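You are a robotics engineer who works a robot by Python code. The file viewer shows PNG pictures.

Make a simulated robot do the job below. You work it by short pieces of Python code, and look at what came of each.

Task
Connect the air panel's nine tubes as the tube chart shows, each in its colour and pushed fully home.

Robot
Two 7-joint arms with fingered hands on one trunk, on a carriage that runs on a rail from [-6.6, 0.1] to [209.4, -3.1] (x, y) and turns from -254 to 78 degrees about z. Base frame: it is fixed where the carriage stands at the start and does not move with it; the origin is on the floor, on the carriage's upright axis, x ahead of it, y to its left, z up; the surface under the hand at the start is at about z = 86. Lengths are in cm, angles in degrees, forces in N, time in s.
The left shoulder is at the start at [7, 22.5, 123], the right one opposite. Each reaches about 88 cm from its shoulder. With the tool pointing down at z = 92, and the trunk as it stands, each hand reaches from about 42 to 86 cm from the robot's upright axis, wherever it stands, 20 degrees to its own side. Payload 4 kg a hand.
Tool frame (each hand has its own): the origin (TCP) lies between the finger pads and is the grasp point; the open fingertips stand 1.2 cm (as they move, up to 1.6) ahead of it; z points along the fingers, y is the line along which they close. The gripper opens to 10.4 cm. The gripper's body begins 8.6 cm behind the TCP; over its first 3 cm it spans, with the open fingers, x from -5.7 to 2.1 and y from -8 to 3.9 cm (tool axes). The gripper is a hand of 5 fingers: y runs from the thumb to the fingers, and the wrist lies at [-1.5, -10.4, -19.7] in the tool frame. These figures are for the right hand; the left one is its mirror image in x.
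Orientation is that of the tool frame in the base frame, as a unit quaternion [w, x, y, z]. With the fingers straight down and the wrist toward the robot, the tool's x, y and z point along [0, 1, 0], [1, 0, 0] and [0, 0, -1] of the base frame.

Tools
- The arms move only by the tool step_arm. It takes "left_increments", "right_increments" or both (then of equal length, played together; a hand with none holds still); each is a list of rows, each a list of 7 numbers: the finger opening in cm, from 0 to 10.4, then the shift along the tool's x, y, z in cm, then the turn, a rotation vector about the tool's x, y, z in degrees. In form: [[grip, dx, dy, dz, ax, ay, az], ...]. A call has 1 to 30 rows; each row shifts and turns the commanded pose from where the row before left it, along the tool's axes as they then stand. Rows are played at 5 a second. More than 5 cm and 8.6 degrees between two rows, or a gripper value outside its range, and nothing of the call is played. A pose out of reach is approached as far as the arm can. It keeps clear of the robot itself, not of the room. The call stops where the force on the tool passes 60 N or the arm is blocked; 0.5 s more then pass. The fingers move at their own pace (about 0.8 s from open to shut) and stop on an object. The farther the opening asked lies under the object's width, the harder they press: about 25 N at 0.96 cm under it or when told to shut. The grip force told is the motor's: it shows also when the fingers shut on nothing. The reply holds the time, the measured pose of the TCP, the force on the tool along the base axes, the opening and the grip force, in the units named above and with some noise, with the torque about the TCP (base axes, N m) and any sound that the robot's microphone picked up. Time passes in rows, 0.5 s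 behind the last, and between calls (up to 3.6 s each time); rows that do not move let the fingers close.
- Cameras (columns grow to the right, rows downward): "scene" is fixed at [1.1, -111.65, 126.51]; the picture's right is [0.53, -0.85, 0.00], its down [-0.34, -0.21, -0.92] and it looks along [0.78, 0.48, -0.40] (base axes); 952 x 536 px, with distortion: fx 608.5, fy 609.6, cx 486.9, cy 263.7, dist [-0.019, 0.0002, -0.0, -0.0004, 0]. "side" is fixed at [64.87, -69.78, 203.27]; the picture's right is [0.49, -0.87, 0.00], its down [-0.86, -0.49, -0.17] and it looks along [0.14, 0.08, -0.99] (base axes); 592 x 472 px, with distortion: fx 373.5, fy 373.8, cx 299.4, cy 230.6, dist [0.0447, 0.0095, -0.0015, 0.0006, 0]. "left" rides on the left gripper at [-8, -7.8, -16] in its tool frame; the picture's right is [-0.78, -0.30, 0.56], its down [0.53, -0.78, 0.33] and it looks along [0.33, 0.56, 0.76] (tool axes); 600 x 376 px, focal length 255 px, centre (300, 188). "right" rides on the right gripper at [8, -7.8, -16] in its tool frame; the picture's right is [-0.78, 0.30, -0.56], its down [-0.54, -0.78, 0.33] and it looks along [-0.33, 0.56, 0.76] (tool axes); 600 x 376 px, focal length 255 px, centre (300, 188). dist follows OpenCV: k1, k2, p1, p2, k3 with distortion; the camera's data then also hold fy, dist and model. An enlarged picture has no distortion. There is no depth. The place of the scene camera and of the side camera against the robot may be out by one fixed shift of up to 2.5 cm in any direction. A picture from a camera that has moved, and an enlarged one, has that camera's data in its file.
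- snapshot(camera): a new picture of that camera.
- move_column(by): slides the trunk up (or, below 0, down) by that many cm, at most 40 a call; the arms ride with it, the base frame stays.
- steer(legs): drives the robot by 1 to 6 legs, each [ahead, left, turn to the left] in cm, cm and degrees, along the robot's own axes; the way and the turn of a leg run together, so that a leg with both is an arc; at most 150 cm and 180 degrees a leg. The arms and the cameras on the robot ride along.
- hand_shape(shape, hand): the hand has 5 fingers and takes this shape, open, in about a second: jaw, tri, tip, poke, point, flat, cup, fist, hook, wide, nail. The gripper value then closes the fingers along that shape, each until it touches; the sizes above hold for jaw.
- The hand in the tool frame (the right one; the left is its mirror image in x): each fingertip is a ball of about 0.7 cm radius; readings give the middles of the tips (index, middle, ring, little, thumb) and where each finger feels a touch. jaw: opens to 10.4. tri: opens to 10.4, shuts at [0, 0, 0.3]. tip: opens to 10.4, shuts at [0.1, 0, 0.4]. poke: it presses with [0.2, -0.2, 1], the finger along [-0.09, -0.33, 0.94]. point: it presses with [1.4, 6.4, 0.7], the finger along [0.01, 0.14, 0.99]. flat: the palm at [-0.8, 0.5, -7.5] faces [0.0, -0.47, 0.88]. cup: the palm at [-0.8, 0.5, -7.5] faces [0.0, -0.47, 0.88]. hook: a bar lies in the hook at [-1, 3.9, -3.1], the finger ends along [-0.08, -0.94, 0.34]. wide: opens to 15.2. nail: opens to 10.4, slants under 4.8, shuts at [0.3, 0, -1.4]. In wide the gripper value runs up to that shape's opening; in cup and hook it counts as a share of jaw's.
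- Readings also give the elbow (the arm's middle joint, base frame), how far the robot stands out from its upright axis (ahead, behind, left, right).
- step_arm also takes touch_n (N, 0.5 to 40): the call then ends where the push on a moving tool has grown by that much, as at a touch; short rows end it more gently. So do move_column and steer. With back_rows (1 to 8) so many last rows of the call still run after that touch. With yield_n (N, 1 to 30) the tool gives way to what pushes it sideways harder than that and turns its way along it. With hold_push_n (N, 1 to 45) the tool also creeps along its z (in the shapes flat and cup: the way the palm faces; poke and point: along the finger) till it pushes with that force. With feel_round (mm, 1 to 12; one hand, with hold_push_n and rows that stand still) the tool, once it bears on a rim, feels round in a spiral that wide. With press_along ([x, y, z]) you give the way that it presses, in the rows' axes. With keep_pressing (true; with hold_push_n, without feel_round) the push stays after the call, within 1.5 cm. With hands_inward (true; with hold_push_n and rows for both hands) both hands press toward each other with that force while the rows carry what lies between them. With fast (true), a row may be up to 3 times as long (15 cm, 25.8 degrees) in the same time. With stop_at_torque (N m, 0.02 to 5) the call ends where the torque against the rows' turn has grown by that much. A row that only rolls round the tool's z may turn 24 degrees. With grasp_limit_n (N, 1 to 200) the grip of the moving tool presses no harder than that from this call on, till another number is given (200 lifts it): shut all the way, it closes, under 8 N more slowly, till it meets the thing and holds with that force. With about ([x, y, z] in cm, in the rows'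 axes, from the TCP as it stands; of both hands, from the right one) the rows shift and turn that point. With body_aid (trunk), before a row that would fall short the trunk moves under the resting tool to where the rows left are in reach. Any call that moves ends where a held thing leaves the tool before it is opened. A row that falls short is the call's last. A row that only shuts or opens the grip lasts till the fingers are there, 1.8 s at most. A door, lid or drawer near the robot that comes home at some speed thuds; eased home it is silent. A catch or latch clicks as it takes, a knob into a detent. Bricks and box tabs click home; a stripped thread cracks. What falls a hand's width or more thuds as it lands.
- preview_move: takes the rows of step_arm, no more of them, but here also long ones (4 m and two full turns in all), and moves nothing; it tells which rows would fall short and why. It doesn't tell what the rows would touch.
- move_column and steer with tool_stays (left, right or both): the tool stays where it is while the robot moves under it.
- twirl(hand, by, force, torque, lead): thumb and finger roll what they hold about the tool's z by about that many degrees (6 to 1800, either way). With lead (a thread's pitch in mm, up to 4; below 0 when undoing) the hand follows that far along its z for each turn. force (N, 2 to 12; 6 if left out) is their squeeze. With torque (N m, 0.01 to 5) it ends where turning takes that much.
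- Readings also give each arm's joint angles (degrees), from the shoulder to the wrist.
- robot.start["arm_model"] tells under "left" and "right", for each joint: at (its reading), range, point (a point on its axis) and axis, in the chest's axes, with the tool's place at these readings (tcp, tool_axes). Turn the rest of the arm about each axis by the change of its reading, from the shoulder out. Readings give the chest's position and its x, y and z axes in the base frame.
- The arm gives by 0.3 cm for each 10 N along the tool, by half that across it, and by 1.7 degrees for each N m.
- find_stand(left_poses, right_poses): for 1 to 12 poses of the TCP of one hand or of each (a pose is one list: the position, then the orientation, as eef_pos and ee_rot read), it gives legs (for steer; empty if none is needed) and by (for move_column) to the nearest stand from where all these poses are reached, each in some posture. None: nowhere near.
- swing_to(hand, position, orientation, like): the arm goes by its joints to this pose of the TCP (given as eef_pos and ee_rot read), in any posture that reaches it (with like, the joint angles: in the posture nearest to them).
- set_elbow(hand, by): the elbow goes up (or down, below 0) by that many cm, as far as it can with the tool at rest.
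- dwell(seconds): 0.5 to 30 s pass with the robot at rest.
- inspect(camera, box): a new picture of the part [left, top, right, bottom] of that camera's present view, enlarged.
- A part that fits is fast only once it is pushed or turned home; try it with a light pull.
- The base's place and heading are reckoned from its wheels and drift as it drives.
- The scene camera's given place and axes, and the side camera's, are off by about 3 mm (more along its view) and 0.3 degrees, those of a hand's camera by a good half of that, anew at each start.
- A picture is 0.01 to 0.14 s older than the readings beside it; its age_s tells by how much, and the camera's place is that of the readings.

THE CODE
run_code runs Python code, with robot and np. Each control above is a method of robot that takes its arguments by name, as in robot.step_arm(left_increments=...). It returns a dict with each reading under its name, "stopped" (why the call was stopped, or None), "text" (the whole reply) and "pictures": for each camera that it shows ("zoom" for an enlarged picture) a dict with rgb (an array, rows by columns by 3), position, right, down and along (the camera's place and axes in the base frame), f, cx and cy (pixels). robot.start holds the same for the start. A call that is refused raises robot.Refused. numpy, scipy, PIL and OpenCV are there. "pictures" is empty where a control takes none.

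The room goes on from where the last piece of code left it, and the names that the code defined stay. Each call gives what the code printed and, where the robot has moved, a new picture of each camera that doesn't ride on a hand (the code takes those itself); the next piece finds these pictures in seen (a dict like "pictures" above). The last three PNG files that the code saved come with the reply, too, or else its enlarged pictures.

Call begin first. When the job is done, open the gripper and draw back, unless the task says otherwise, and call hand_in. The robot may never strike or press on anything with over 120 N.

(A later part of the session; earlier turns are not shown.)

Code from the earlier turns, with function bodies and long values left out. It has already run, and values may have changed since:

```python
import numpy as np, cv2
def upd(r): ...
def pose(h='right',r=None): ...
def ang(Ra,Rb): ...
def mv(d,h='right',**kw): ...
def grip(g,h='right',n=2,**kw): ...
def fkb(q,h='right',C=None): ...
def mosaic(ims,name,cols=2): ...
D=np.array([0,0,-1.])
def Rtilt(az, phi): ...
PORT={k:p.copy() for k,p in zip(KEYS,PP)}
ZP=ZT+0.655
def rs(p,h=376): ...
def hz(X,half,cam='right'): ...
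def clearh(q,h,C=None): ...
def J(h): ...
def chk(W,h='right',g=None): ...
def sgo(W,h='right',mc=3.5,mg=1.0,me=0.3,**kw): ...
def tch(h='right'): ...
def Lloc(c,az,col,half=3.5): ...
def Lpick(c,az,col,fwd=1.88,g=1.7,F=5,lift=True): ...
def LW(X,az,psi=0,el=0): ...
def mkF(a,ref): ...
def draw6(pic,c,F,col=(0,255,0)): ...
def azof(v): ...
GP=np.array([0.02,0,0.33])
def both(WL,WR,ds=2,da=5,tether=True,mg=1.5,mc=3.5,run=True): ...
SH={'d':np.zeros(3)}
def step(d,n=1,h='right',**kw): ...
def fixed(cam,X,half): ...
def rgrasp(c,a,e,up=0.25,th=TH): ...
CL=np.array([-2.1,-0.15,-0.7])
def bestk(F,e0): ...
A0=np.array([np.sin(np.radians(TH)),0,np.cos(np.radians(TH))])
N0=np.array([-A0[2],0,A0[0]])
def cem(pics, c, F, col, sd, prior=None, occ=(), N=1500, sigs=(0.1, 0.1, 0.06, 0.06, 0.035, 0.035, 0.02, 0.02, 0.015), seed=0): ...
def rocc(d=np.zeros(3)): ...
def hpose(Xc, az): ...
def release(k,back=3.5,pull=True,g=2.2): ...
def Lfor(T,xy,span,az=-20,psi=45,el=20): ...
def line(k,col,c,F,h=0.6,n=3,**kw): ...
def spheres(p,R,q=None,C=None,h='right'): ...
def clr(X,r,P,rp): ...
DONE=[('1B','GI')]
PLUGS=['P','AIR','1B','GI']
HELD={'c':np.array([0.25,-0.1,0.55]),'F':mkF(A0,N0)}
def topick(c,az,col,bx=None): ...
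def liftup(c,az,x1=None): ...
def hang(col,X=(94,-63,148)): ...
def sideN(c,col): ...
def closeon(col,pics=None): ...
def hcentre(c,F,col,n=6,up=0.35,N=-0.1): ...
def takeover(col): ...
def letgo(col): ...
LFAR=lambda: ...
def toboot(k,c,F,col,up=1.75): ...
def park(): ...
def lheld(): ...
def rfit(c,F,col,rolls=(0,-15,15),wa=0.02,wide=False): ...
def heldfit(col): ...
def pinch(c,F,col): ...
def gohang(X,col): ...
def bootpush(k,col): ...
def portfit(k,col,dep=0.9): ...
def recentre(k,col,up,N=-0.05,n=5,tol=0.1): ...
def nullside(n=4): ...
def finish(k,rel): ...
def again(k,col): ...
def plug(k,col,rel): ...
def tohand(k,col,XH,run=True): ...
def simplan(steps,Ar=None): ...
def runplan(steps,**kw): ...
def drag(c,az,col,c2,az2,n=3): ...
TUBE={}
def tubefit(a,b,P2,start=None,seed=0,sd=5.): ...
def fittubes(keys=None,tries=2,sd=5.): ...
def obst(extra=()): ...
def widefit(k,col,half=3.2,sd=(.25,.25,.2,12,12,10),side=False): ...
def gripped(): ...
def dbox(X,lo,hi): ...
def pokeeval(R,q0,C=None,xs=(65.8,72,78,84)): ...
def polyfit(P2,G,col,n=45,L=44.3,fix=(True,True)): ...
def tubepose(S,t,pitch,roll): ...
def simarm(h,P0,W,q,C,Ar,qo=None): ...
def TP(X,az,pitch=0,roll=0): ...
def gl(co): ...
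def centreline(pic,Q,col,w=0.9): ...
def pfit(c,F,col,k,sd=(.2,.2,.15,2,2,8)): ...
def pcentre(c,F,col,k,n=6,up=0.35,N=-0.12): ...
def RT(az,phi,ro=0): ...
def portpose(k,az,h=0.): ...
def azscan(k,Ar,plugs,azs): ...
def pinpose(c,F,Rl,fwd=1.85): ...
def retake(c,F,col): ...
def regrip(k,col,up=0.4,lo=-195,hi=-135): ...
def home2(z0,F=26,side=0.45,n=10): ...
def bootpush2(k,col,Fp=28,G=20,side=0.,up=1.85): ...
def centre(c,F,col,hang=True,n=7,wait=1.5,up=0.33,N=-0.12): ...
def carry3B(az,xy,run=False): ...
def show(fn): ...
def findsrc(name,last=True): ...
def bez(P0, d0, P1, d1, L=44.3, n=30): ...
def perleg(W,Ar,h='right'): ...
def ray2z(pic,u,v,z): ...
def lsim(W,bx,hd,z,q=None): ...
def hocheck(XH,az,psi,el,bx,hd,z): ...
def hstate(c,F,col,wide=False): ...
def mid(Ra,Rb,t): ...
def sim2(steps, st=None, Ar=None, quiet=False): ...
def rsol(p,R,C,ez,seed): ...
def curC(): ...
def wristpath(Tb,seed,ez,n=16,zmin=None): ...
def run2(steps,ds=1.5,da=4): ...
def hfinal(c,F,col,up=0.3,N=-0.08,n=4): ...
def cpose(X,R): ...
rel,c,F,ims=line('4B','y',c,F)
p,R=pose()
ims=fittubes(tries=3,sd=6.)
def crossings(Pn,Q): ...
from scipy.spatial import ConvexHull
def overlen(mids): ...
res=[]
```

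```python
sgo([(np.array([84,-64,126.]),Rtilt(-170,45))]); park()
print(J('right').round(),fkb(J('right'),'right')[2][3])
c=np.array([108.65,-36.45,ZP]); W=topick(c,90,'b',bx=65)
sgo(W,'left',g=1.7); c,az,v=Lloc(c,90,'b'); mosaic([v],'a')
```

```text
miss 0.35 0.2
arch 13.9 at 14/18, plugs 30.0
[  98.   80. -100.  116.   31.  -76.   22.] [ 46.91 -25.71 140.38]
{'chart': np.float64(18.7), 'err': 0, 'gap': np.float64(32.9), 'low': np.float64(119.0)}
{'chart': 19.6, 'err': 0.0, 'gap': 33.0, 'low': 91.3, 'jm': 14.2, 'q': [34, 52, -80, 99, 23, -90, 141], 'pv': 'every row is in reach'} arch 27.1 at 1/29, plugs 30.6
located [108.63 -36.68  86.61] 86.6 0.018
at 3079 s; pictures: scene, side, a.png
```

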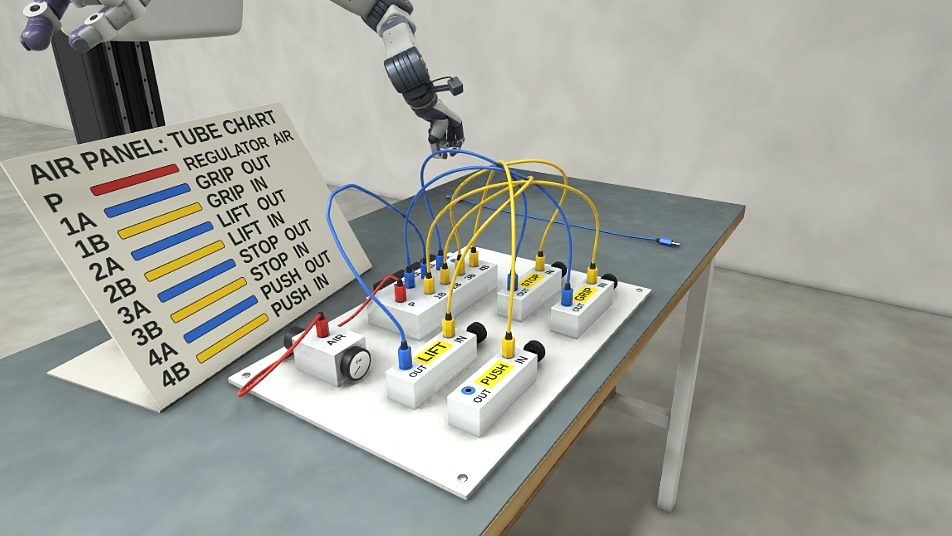

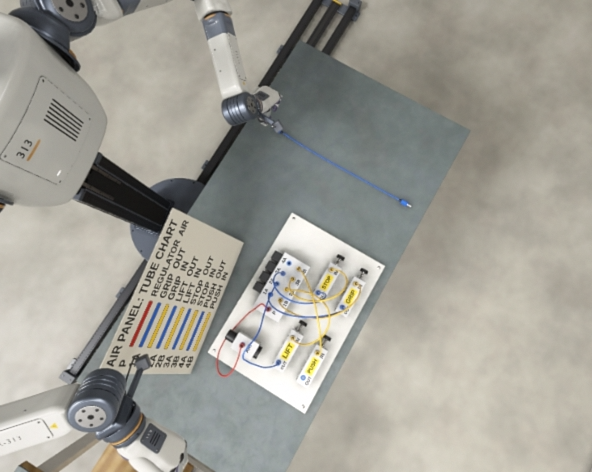

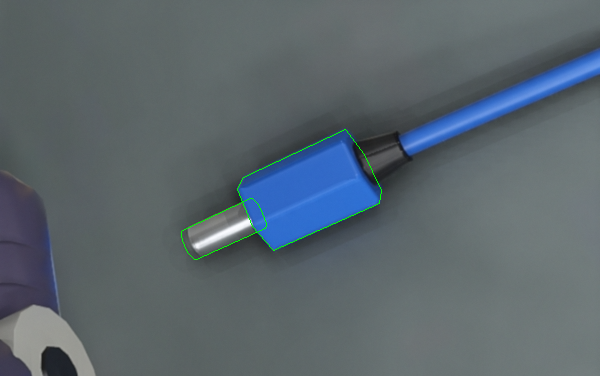

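```python
v1=Lpick(c,az,'b'); print(lheld())
pL,RL=pose('left'); v2=hz(pL+RL@CL,2.8,'left')
if lheld():
    liftup(c,az,108)
    Y,P_=hang('b',X=(94,-63,143.3))
mosaic([v1,v2]+[rs(x) for x in P_],'a')
```

```text
located [108.58 -36.76  86.61] 86.4 0.015
STOPPED: stopped in row 7 (left hand): the force on the tool changed by as much as was asked; the commanded pose now lies on the row's line, as far along as the tool got
dz -0.07
   l touch [[-0.65, 1.22, -0.71], None]  tips [-0.25, 1.49, -1.42] [-0.34, -1.54, -1.5] w 1.66 0.1 F [-0.18, 0.22, 2.31]
   l touch [[-0.45, 0.74, -1.09], [-0.29, -0.43, -1.54]]  tips [-0.44, 0.85, -1.51] [-0.32, -0.92, -1.54] w 0.46 5.1 F [0.55, 0.04, 1.92]
   l touch [[-0.3, 0.27, -1.3], [-0.31, -0.37, -1.35]]  tips [-0.42, 0.79, -1.46] [-0.19, -0.94, -1.55] w 0.28 3.4 F [-0.5, -0.2, 0.5]
True
   l touch [[-0.49, 0.21, -1.26], [-0.32, -0.27, -1.36]]  tips [-0.45, 0.73, -1.36] [-0.31, -0.91, -1.52] w 0.14 6.9 F [0.07, -0.05, -0.27]
   l touch [[-0.4, 0.21, -1.32], [-0.33, -0.46, -1.35]]  tips [-0.48, 0.73, -1.48] [-0.31, -0.91, -1.52] w 0.19 7.1 F [-0.3, 0.8, -0.4]
{'chart': np.float64(19.5), 'err': np.float64(0.0), 'gap': np.float64(16.8), 'low': np.float64(124.8)}
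   l touch [[-0.35, 0.21, -1.11], [-0.42, -0.33, -1.07]]  tips [-0.41, 0.65, -1.36] [-0.31, -0.91, -1.52] w 0.08 7.1 F [-0.2, -0.4, -0.2]
   l touch [[-0.34, 0.14, -1.09], [-0.43, -0.4, -1.12]]  tips [-0.41, 0.65, -1.36] [-0.31, -0.91, -1.52] w 0.05 7.0 F [0.4, 0.2, 0.1]
[ 88.95 -63.39  95.48]
[ 88.75 -63.4   95.52]
[ 88.72 -63.4   95.55]
[ 88.72 -63.4   95.56]
at 3129 s; pictures: scene, side, a.png
```

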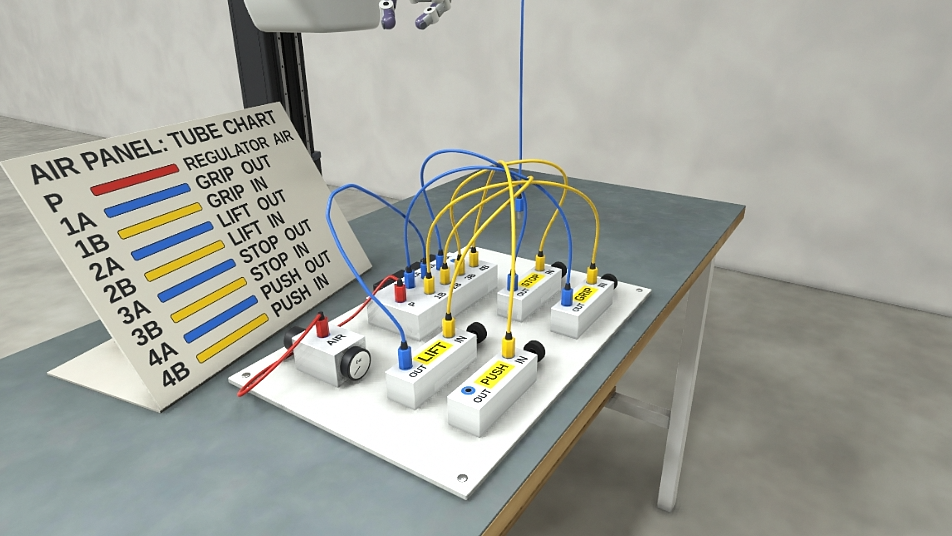

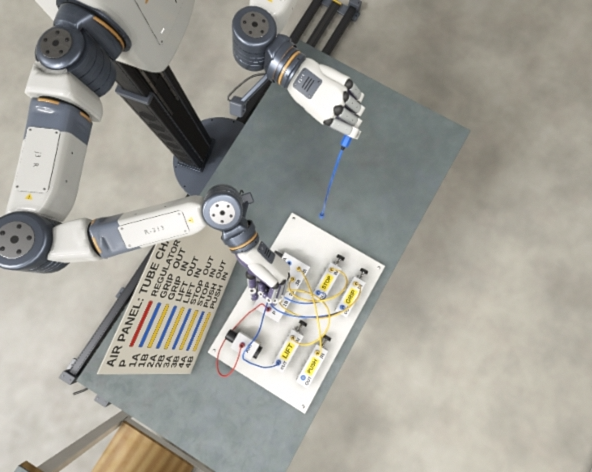

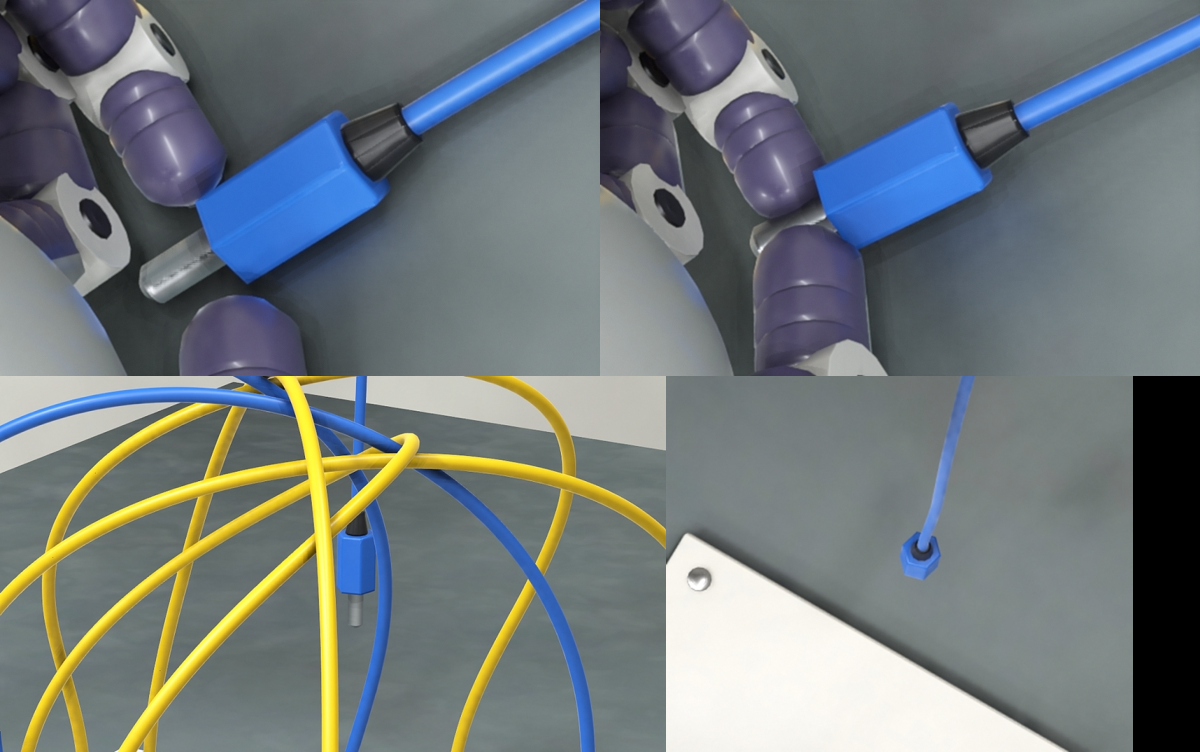

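```python
c,F=gohang(Y,'b')
```

```text
tube 2.4 arch 9.2 at 8/31, plugs 17.2
plug [ 88.47 -63.27  95.64] [ 0. -0. -1.] -137.2 0.011
  edge fit [[0.79, 0.64, 0.49], [0.36, None, None]] 0.023
at 3141 s; pictures: scene, side, c.png
```

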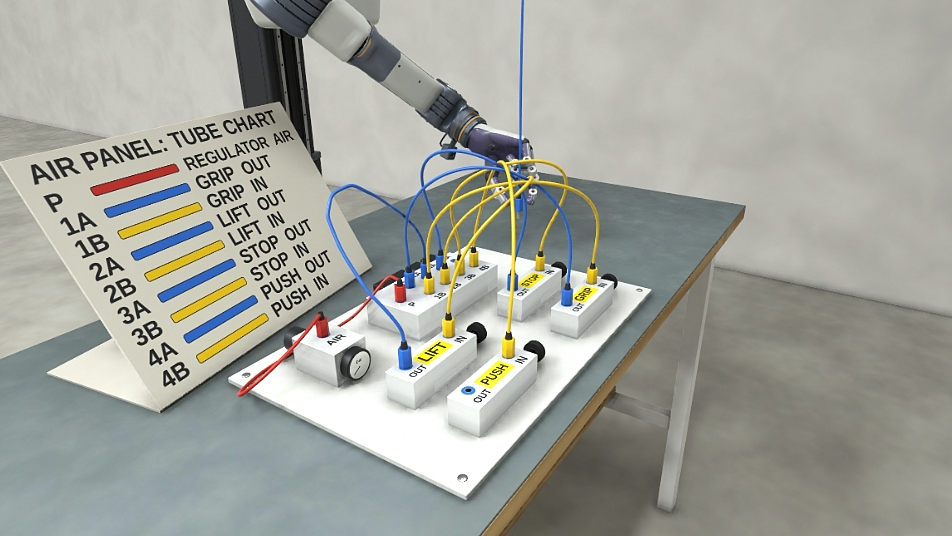

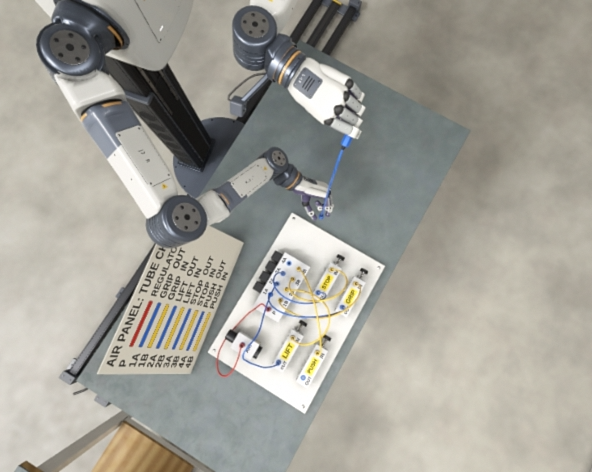

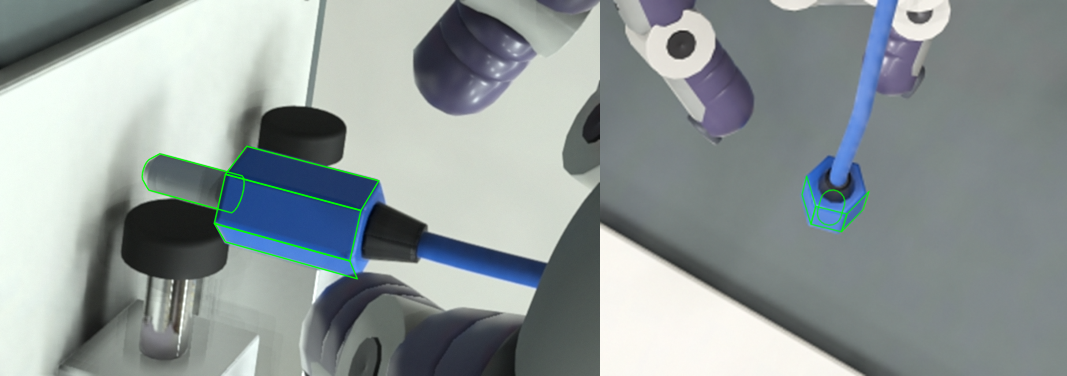

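```python
ims=pinch(c,F,'b'); SH['d']=np.zeros(3); mosaic(ims,'a'); print(HELD); upd(robot.dwell(seconds=1)); tch(); tch('left'); print(J('right').round(),fkb(J('right'),'right')[2][3])
```

```text
centre: along 0.12 y 0.12 N -0.06 turn 1.6 spread 0.01 top (-0.11, 0.01)
   r touch [[0.13, 0.81, 0.26], [-0.18, -0.54, 0.18]]  tips [0.18, 1.13, 0.42] [-0.31, -0.9, 0.23] w 0.94 24.6 F [-0.14, -0.02, 0.22]
held [0.28 0.2  0.62] [ 0.71 -0.22  0.67] [[0.48, 0.6, 0.5], [0.4, 0.39, 0.25], [0.75, 0.58, None]] [-0.02  0.14  0.12] [-0.1   0.1  -0.01]
depth fix -0.04 [0.3  0.18 0.58]
{'c': array([0.3 , 0.18, 0.58]), 'F': array([[-0.67, -0.22,  0.71],
       [ 0.08, -0.97, -0.22],
       [ 0.74, -0.09,  0.67]])}
   r touch [[0.14, 0.76, 0.38], [-0.2, -0.5, 0.16]]  tips [0.18, 1.13, 0.42] [-0.31, -0.9, 0.23] w 0.86 24.7 F [-0.06, -0.03, 0.0]
   l touch [[-0.27, 0.14, -0.96], [-0.41, -0.35, -1.08]]  tips [-0.41, 0.65, -1.36] [-0.31, -0.91, -1.52] w 0.01 6.8 F [0.01, 0.15, -0.67]
[  67.   41. -114.   99.   -6.  -66.   53.] [ 65.44 -39.9  128.52]
at 3150 s; pictures: scene, side, a.png
```

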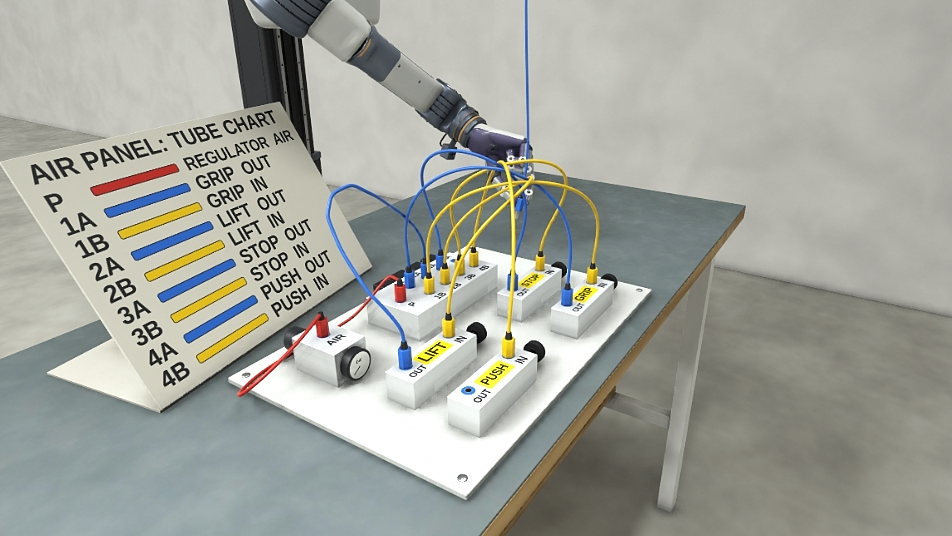

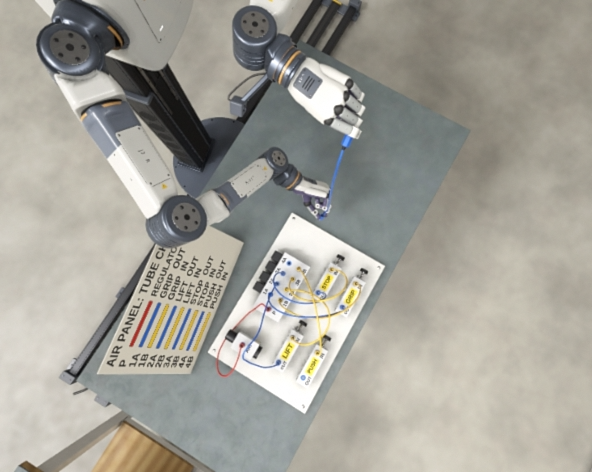

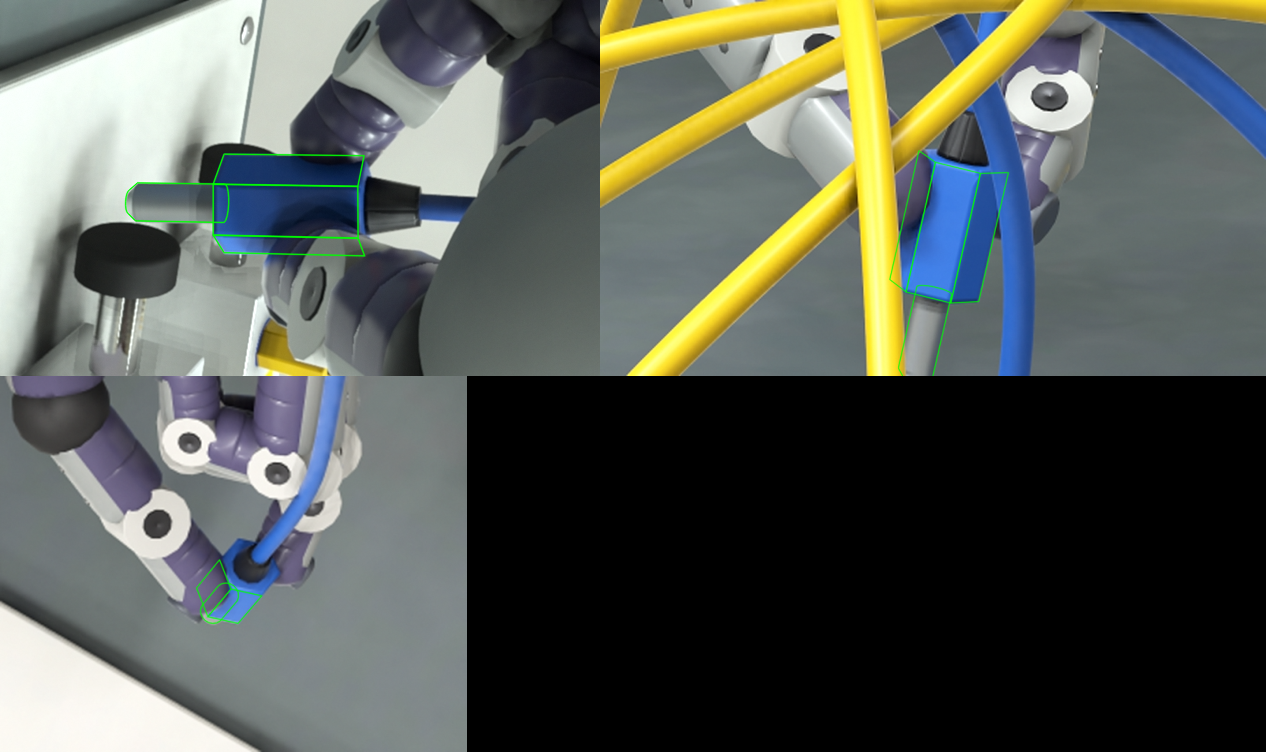

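```python
grip(1.4,n=3); grip(2.6,n=3); upd(robot.dwell(seconds=7))
p,R=pose(); step(R@(N0*0.14),n=3); upd(robot.dwell(seconds=1.5))
p,R=pose(); c,F,e1=rfit(c,mkF(D,R@N0),'b',wa=0.02); d=R.T@(c-p)-GP; print('along',d@A0,'y',d[1],'N',d@N0,'turn',ang(R,rgrasp(c,D,bestk(F,R@N0))[1]),sideN(c,'b'))
if abs(d@N0+0.25)<0.2 and abs(d@A0-0.33)<0.25:
    closeon('b'); ims=heldfit('b'); mosaic(ims,'a'); upd(robot.dwell(seconds=1)); tch(); print(HELD)
```

```text
along 0.4082081627097651 y 0.21492360139472327 N -0.2735317574410959 turn 26.119434352216743 (-0.1, 0.02)
   r touch [[0.04, 0.82, 0.42], [-0.22, -0.46, 0.29]]  tips [0.12, 1.04, 0.41] [-0.3, -0.99, 0.32] w 0.6 24.7 F [0.2, -0.31, -0.07]
held [0.12 0.13 0.47] [ 0.78 -0.19  0.59] [[0.26, 0.51, 0.28], [0.32, 0.46, 0.19], [0.14, None, None]] [0.   0.15 0.13] [0.37 0.07 0.08]
   r touch [[0.06, 0.72, 0.42], [-0.2, -0.51, 0.23]]  tips [0.12, 1.04, 0.41] [-0.3, -0.99, 0.32] w 0.57 25.4 F [0.0, 0.09, -0.07]
{'c': array([0.12, 0.13, 0.47]), 'F': array([[-0.5 , -0.38,  0.78],
       [ 0.38, -0.9 , -0.19],
       [ 0.78,  0.21,  0.59]])}
at 3168 s; pictures: scene, side, a.png
```

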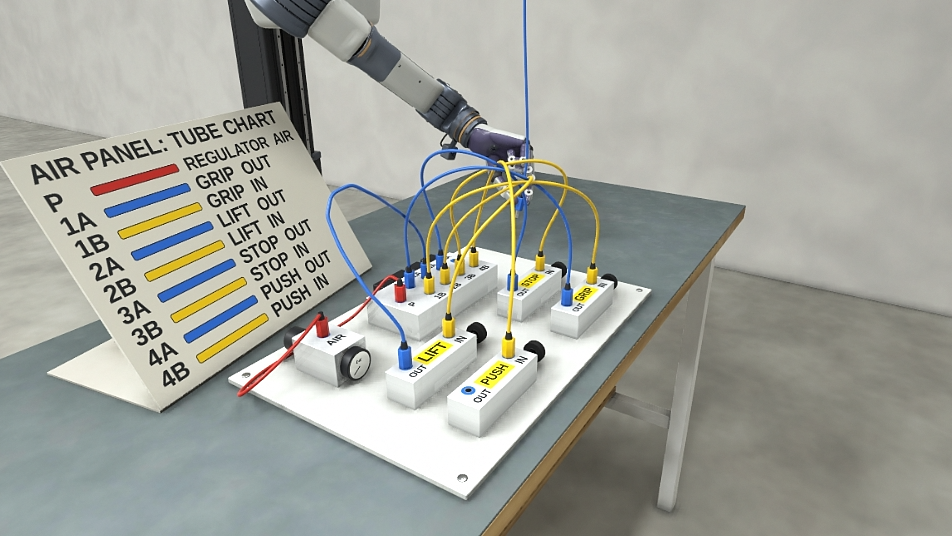

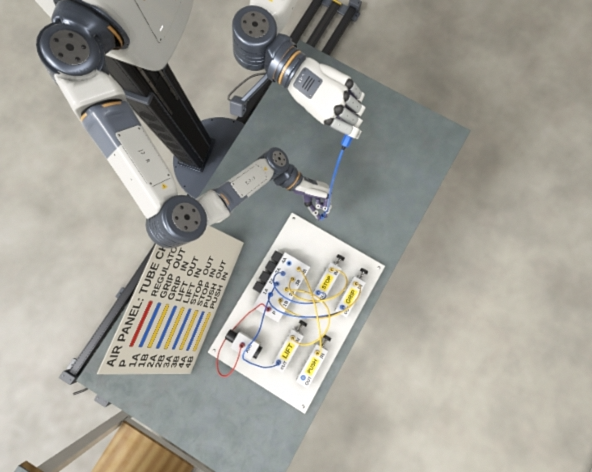

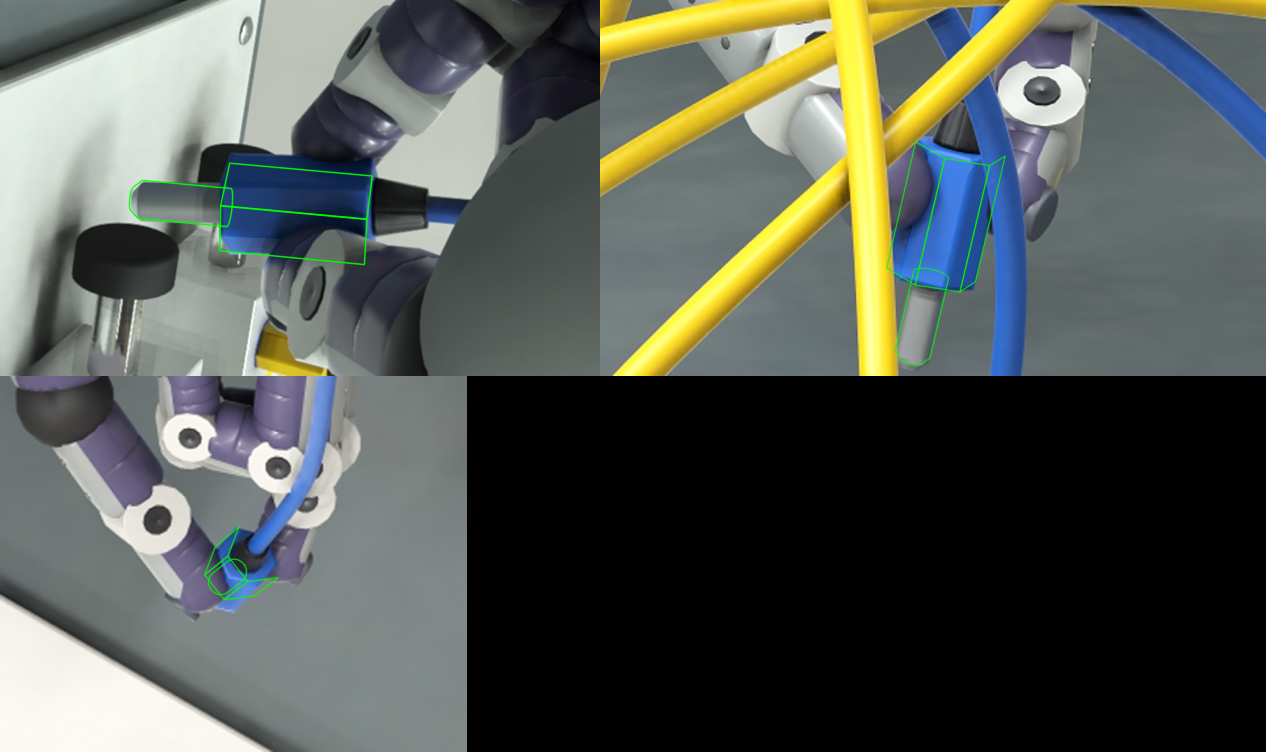

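```python
p,R=pose(); F0=np.array([[-0.67,-0.22,0.71],[0.08,-0.97,-0.22],[0.74,-0.09,0.67]]); U,_,Vt=np.linalg.svd(F0); F0=U@Vt
c0=p+R@np.array([0.3,0.13,0.42]); v=hz(c0,2.8); sd_=fixed('side',c0,3.5)
c,F,sc=cem([v],c0,R@F0,'b',[.08,.1,.1,2,3,4],None,rocc()); print(R.T@(c-p),(R.T@F).round(2),sc); mosaic([draw6(v,c,F),draw6(sd_,c,F)],'a')
HELD['c'],HELD['F']=R.T@(c-p),R.T@F
cc=p+R@HELD['c']
STP=[(LW((94.5,-63,146),-6,45,27),hpose(cc+[0,-1,4],-138)),(LW((97,-63,159),0,45,33),hpose((88,-68,117),-140)),('stand',54,-80,140,()),(Lfor(hpose((42,-74,117),-115),(58,-66),40.5,10,45,36),hpose((42,-74,117),-115)),('stand',38,-56,136,('left','right'))]
st1=sim2(STP)
```

```text
[0.21 0.22 0.38] [[-0.65 -0.21  0.73]
 [ 0.06 -0.97 -0.23]
 [ 0.75 -0.11  0.65]] [[0.42, 0.61, 0.54]]
g chart 9.3 aR 14.5 aL 43.5 plugs 14.3 gap 16.8 q6 67.2 mR 34.4 mL 18.3 err 0.0 span 43.4 L [105, -5, -85, 88, 23, -82, 57] R [65, 45, -110, 103, -15, -69, 64] c [88.0, -65.0, 100.0] top [95.0, -64.0, 145.0]
g chart 10.3 aR 14.7 aL 46.4 plugs 15.4 gap 18.9 q6 69.6 mR 28.7 mL 15.8 err 0.0 span 42.1 L [118, -7, -78, 74, 34, -84, 41] R [84, 52, -103, 115, 8, -72, 47] c [88.0, -68.0, 117.0] top [98.0, -64.0, 158.0]
S chart 13.0 aR 5.8 aL 46.4 plugs 22.1 gap 20.0 q6 71.9 mR 28.7 mL 15.8 err 0.0 span 38.7 L [118, -7, -78, 74, 34, -84, 41] R [84, 52, -103, 115, 8, -72, 47] c [39.0, -67.0, 117.0] top [49.0, -63.0, 159.0]
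g chart 13.4 aR 10.8 aL 46.0 plugs 22.9 gap 20.4 q6 31.2 mR 30.4 mL 17.1 err 0.0 span 40.5 L [117, 0, -82, 74, 32, -86, 39] R [88, 54, -106, 100, 10, -31, 35] c [42.0, -74.0, 117.0] top [59.0, -67.0, 158.0]
S chart 16.5 aR 11.9 aL 46.0 plugs 22.9 gap 22.7 q6 31.2 mR 29.9 mL 12.1 err 0.0 span 40.5 L [118, -11, -75, 55, 41, -60, 24] R [91, 69, -104, 114, 14, -53, 37] c [42.0, -74.0, 117.0] top [59.0, -67.0, 158.0]
at 3169 s; pictures: a.png
```

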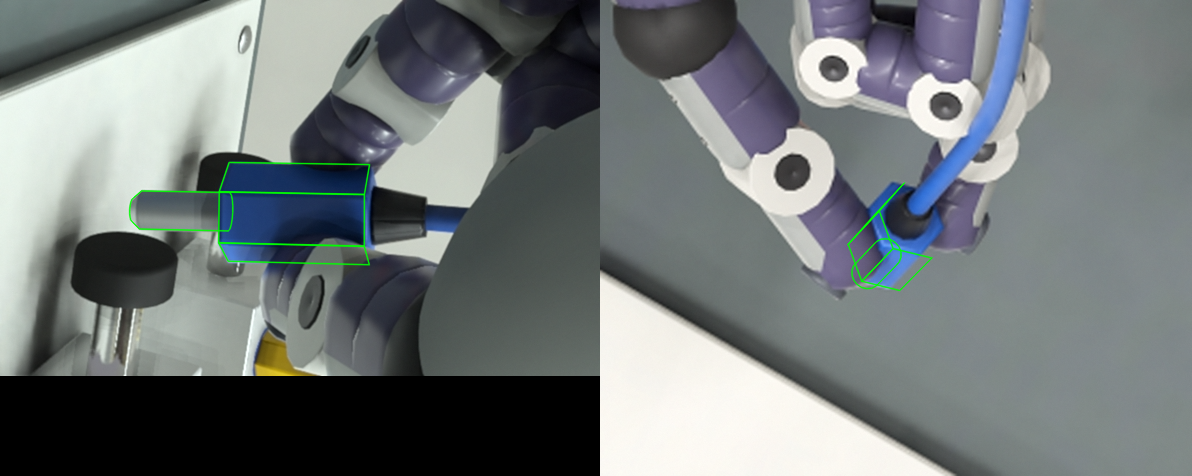

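```python
ok=all(m['chart']>4 and m['gap']>2 and m['err']>-0.3 and m['aR']>2 and m['mL']>5 for m in st1['m']); print(ok)
if ok: run2(STP); tch(); tch('left'); print(J('right').round(),J('left').round())
Tb=hpose((42,-81,116),-62)
P,Qs,e=wristpath(Tb,[90,64,-107,76,-28,38,47],137)
print(chk(P))
for (p_,R_),q in list(zip(P,Qs))[3::4]:
    X_,r_=spheres(p_,R_,q); print(q.round().tolist(),p_.round(1),'axis',(R_@HELD['F'][:,2]).round(2),'az',round(azof(R_@N0)),round(clr(X_,r_,obst(),0.2),1))
```

```text
True
   r touch [[-0.01, 0.81, 0.44], [-0.16, -0.48, 0.33]]  tips [0.12, 1.04, 0.41] [-0.25, -1.04, 0.33] w 0.56 24.9 F [0.3, 1.4, -1.0]
   l touch [[-0.33, 0.1, -0.98], [-0.32, -0.25, -0.99]]  tips [-0.41, 0.65, -1.36] [-0.37, -0.87, -1.54] w 0.0 6.4 F [0.5, 0.0, -0.2]
[  91.   69. -105.  114.   13.  -53.   38.] [123. -10. -86.  55.  49. -56.  28.]
{'chart': 16.8, 'err': 0.0, 'gap': 23.8, 'low': 118.7, 'jm': 24.3, 'q': [100, 64, -123, 69, 2, 39, 34], 'pv': 'every row is in reach'}
[94.0, 74.0, -109.0, 108.0, 9.0, -30.0, 38.0] [ 41.7 -75.6 117.3] axis [ 0.07 -0.01 -1.  ] az -102 13.2
[96.0, 75.0, -113.0, 99.0, 4.0, -7.0, 38.0] [ 41.7 -77.4 117. ] axis [ 0.09 -0.01 -1.  ] az -89 14.6
[96.0, 72.0, -114.0, 86.0, -0.0, 16.0, 38.0] [ 41.7 -79.2 116.6] axis [ 0.07 -0.01 -1.  ] az -75 15.3
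[96.0, 65.0, -115.0, 69.0, -5.0, 39.0, 38.0] [ 41.7 -81.  116.3] axis [ 0.  0. -1.] az -62 16.2
at 3188 s; pictures: scene, side
```

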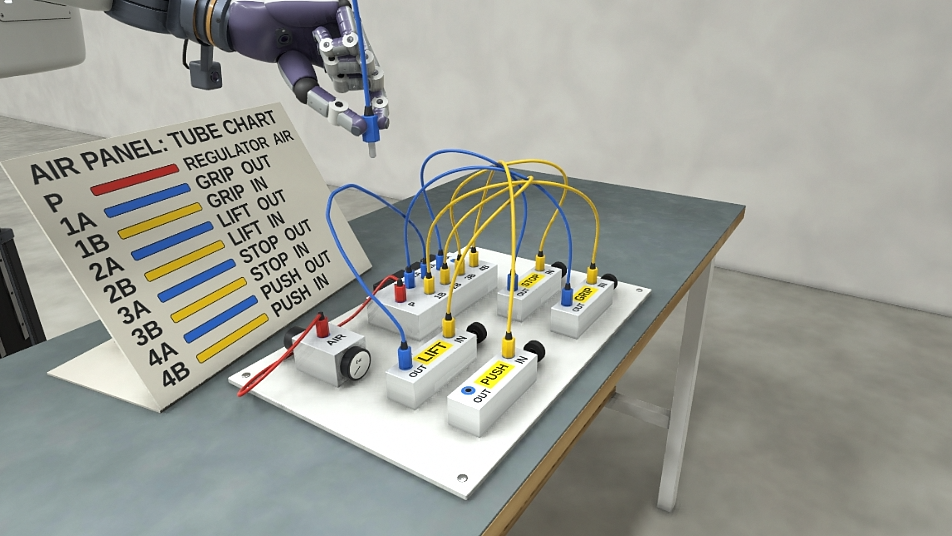

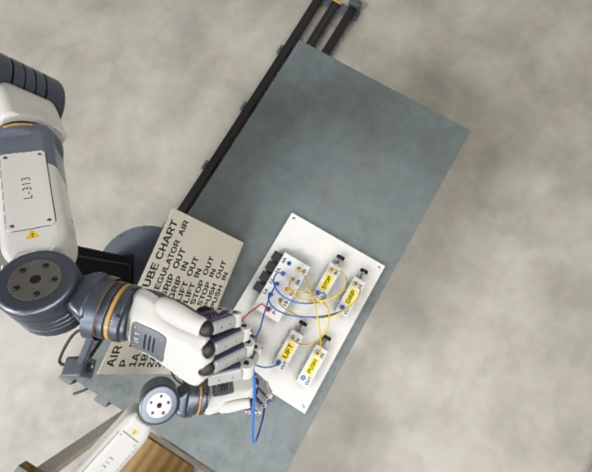

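```python
for i in range(0,16,4):
    WL=[Lfor(t,(58,-67),41.2,15,45,38) for t in P[i:i+4]]
    both(WL,P[i:i+4],tether=False); print(J('right').round())
tch(); tch('left')
az_=-64; T=PORT['PO']-SH['d']
W=[hpose((41.5,-83,105),az_),hpose((43.5,-82.3,98),az_),hpose(T+[0,0,4.6],az_),hpose(T+[0,0,0.6],az_)]
WL=[Lfor(W[0],(58,-67),41.2,15,45,38),Lfor(W[1],(58,-67),41.2,15,45,38),Lfor(W[2],(58,-67),40,15,45,38),Lfor(W[3],(58,-67),42,15,45,38)]
STP3=[(WL[0],W[0]),('stand',38,-55,132,('left','right')),(WL[1],W[1]),(WL[2],W[2]),(WL[3],W[3])]
st1=sim2(STP3); ok=all(m['chart']>4.5 and m['gap']>2 and m['err']>-0.3 and m['mL']>5 and m['aR']>-0.5 for m in st1['m']); print(ok)
if ok:
    run2(STP3[:-1],ds=1.2,da=3); upd(robot.dwell(seconds=1.5)); tch(); tch('left'); print(J('right').round(),clearh(J('right'),'right'))
    rel,c,F,ims=widefit('PO','b',sd=(.2,.2,.15,6,6,6))
```

```text
[  89.   74. -104.  108.    9.  -30.   36.]
[  91.   75. -108.   99.   12.   -6.   29.]
[ 104.   70. -125.   86.   12.   17.   28.]
[ 102.   64. -125.   69.    3.   39.   33.]
   r touch [[-0.01, 0.78, 0.29], [-0.21, -0.52, 0.26]]  tips [0.12, 1.04, 0.41] [-0.25, -1.04, 0.33] w 0.56 24.9 F [-0.2, 0.3, -0.7]
   l touch [[-0.37, 0.19, -1.0], [-0.31, -0.28, -1.05]]  tips [-0.41, 0.65, -1.36] [-0.37, -0.87, -1.54] w 0.0 7.1 F [0.6, -0.4, 0.1]
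g chart 17.8 aR 12.3 aL 32.2 plugs 14.5 gap 24.4 q6 39.2 mR 23.7 mL 10.5 err 0.0 span 41.2 L [113, -10, -95, 68, 32, -63, 48] R [81, 56, -116, 54, 16, 43, 18] c [42.0, -83.0, 105.0] top [59.0, -68.0, 144.0]
S chart 15.3 aR 12.3 aL 32.2 plugs 14.5 gap 24.2 q6 41.2 mR 28.0 mL 11.0 err 0.0 span 41.2 L [117, -12, -92, 63, 37, -61, 42] R [88, 61, -119, 60, 11, 41, 23] c [42.0, -83.0, 105.0] top [59.0, -68.0, 144.0]
g chart 12.8 aR 6.7 aL 26.3 plugs 8.4 gap 23.1 q6 40.9 mR 29.3 mL 11.4 err 0.0 span 41.2 L [112, -11, -96, 68, 31, -63, 50] R [77, 55, -114, 53, 18, 41, 14] c [44.0, -82.0, 98.0] top [59.0, -68.0, 138.0]
g chart 11.4 aR 4.1 aL 22.8 plugs 5.7 gap 21.5 q6 40.5 mR 34.3 mL 12.2 err 0.0 span 40.6 L [109, -11, -98, 71, 27, -64, 54] R [72, 52, -112, 51, 21, 41, 11] c [45.0, -82.0, 95.0] top [59.0, -68.0, 135.0]
g chart 8.9 aR 2.2 aL 21.0 plugs 2.6 gap 20.2 q6 42.3 mR 36.5 mL 12.3 err 0.0 span 42.0 L [108, -11, -99, 71, 25, -64, 55] R [66, 47, -110, 42, 23, 44, 8] c [45.0, -82.0, 91.0] top [59.0, -68.0, 133.0]
True
   r touch [[0.01, 0.75, 0.39], [-0.22, -0.51, 0.3]]  tips [0.12, 1.04, 0.41] [-0.25, -1.04, 0.33] w 0.56 24.8 F [-0.17, -0.03, -0.05]
   l touch [[-0.22, 0.16, -0.94], [-0.33, -0.38, -1.12]]  tips [-0.41, 0.65, -1.36] [-0.31, -0.71, -1.55] w 0.02 6.6 F [0.06, -0.16, -0.14]
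[  72.   52. -109.   51.   17.   40.   13.] 11.468572588177764
PO tip-port [-0.12  0.1   2.06] axis [ 0.02  0.01 -1.  ] in-hand [0.11 0.22 0.64] [ 0.73 -0.2   0.65] [-0.65  0.09  0.76] [[0.46, 0.52, 0.64], [0.52, 0.4, 0.44]] ['PO']
at 3204 s; pictures: scene, side, 4067_zoom.png, 4068_zoom.png
```

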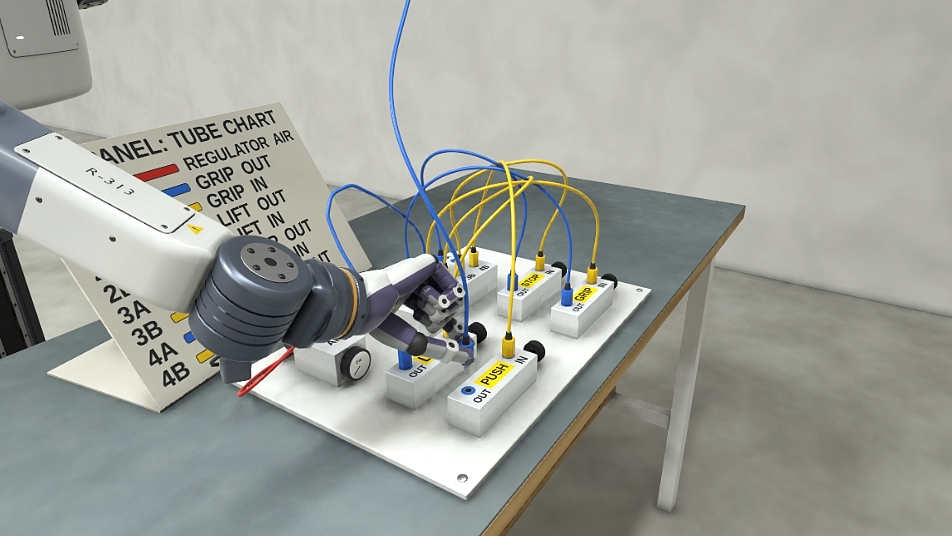

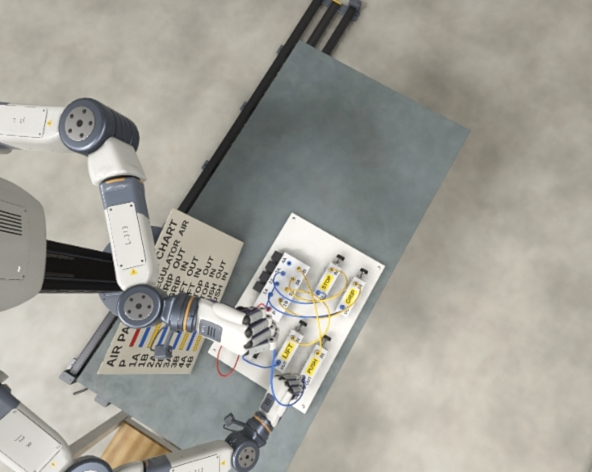

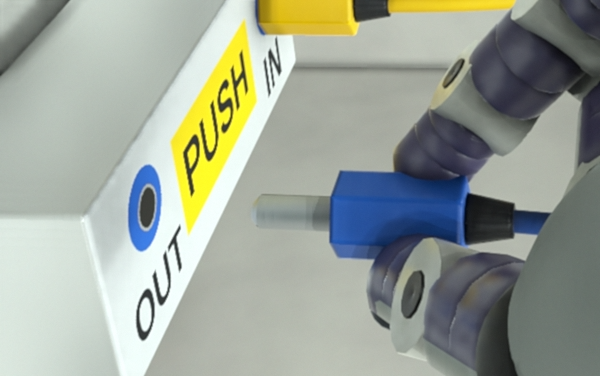

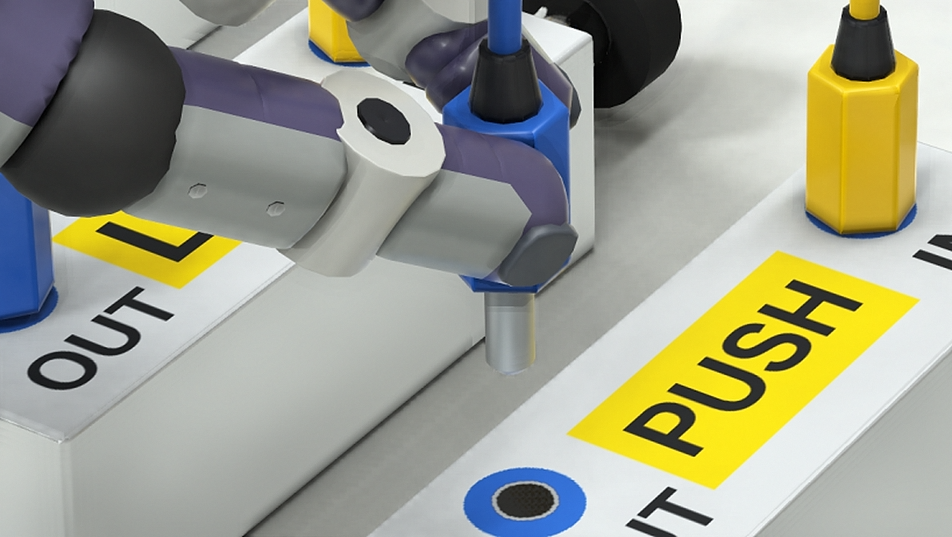

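```python
mv([0,0,-2.0],'left')
rel,c,F,ims=line('PO','b',c,F); tch()
```

```text
PO tip-port [-0.1  -0.09  0.58] axis [-0.01  0.   -1.  ] rings ['PO'] d [-0.23  0.29  0.01] t -0.1 lat -0.04 margin 35.6 in-hand [0.08 0.16 0.66] [ 0.74 -0.22  0.64] [[0.5, 0.59, 0.52]]
   r touch [[0.0, 0.78, 0.37], [-0.16, -0.56, 0.33]]  tips [0.12, 1.04, 0.41] [-0.25, -1.04, 0.33] w 0.56 25.3 F [0.25, 0.0, -0.07]
at 3208 s; pictures: scene, side, 4074_zoom.png, 4075_zoom.png
```

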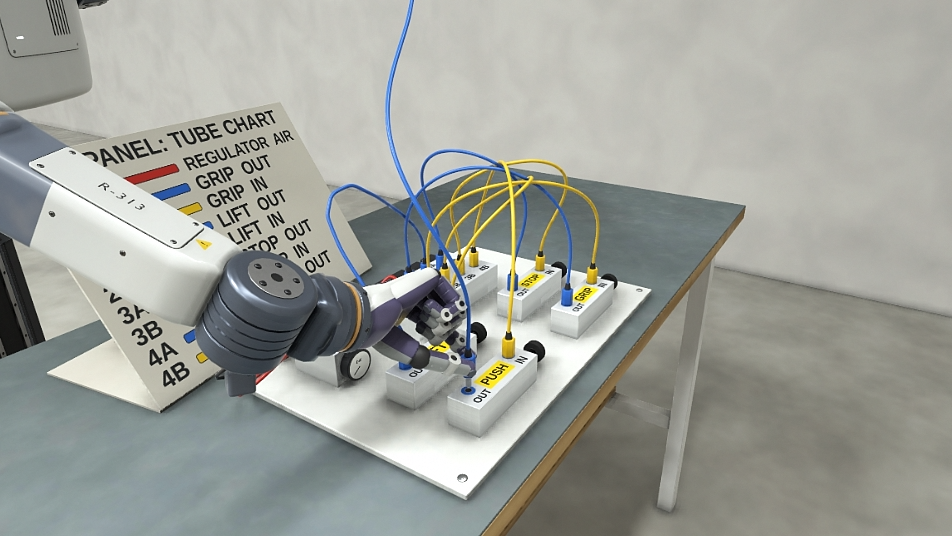

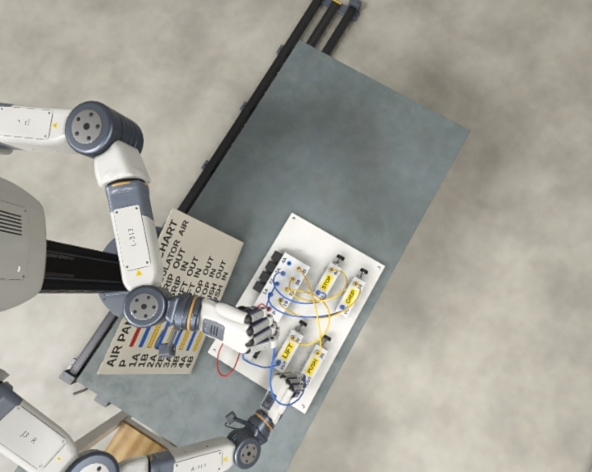

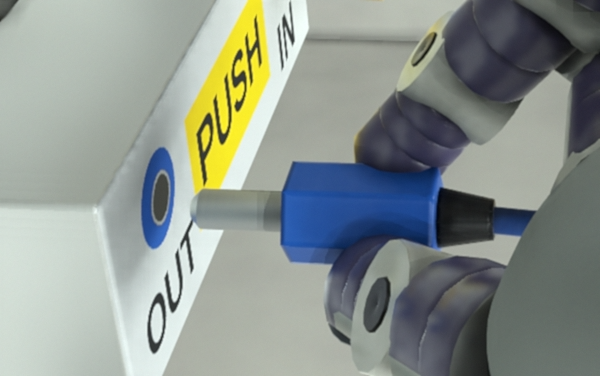

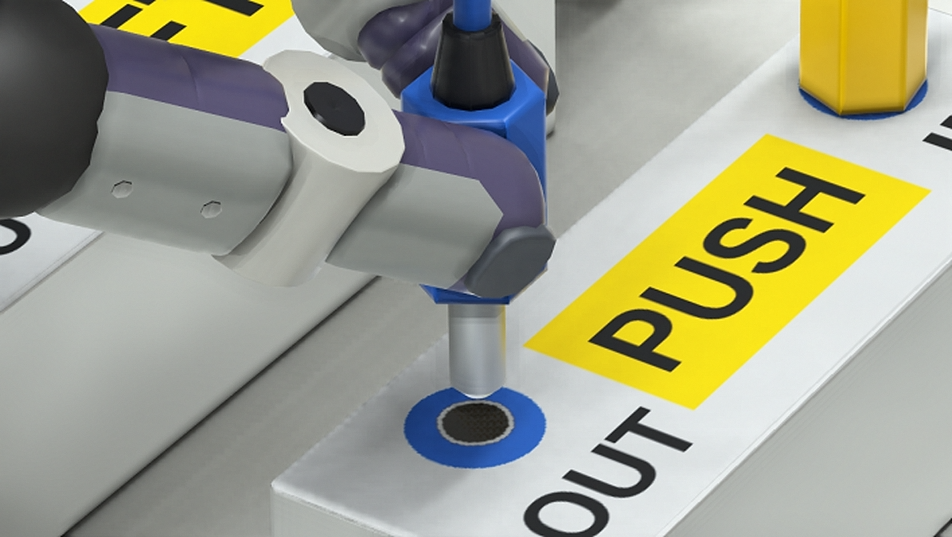

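```python
plug('PO','b',rel)
```

```text
STOPPED: stopped in row 9 (right hand): the force on the tool changed by as much as was asked; the commanded pose now lies on the row's line, as far along as the tool got
depth 0.63 [0.2, 0.0, -0.6]
depth 1.04 [-0.7, 0.3, 7.1] {} []
   r touch [[0.02, 0.79, 0.39], [-0.32, -0.4, 0.34]]  tips [0.12, 1.04, 0.41] [-0.49, -0.81, 0.2] w 0.56 25.2 F [-0.88, 0.67, 5.48]
push 27 depth 2.06 [-4.3, 3.1, 21.8] []
   r touch [[-0.19, 0.81, 0.34], [-1.13, -0.17, 0.04]]  tips [0.12, 1.04, 0.41] [-1.28, -0.59, 0.05] w 0.55 24.6 F [-1.59, 2.24, 17.91]
[-1.37  2.01  1.51]
PO gap 0.48 axis [-0.03  0.   -1.  ] roll -17 in tool [-0.43  0.36  0.14] cam shift [0.1  0.14] [0.81, 0.84]
PO gap 0.47 axis [-0.03  0.   -1.  ] roll -17 in tool [-0.48  0.19  0.21] cam shift [-0.07 -0.07] [0.83, 0.78]
PO gap 0.47 axis [-0.02  0.01 -1.  ] roll -20 in tool [0.21 0.24 0.43] cam shift [ 0.11 -0.04] [0.6, 0.77]
PO gap 0.47 axis [-0.02  0.01 -1.  ] roll -22 in tool [0.34 0.16 0.53] cam shift [-0.02  0.08] [0.76, 0.7]
  centred [-0.1   0.13 -0.09]
   r touch [[-0.02, 0.59, 0.44], [-0.01, -0.72, 0.28]]  tips [0.03, 1.0, 0.38] [-0.06, -1.18, 0.25] w 0.4 24.7 F [0.36, -0.24, 1.28]
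push 27 depth 2.52 [-4.0, 5.1, 19.9] ['heard: snap']
[-1.93  4.93  2.53]
HOME PO
at 3247 s; pictures: scene, side, a.png
```

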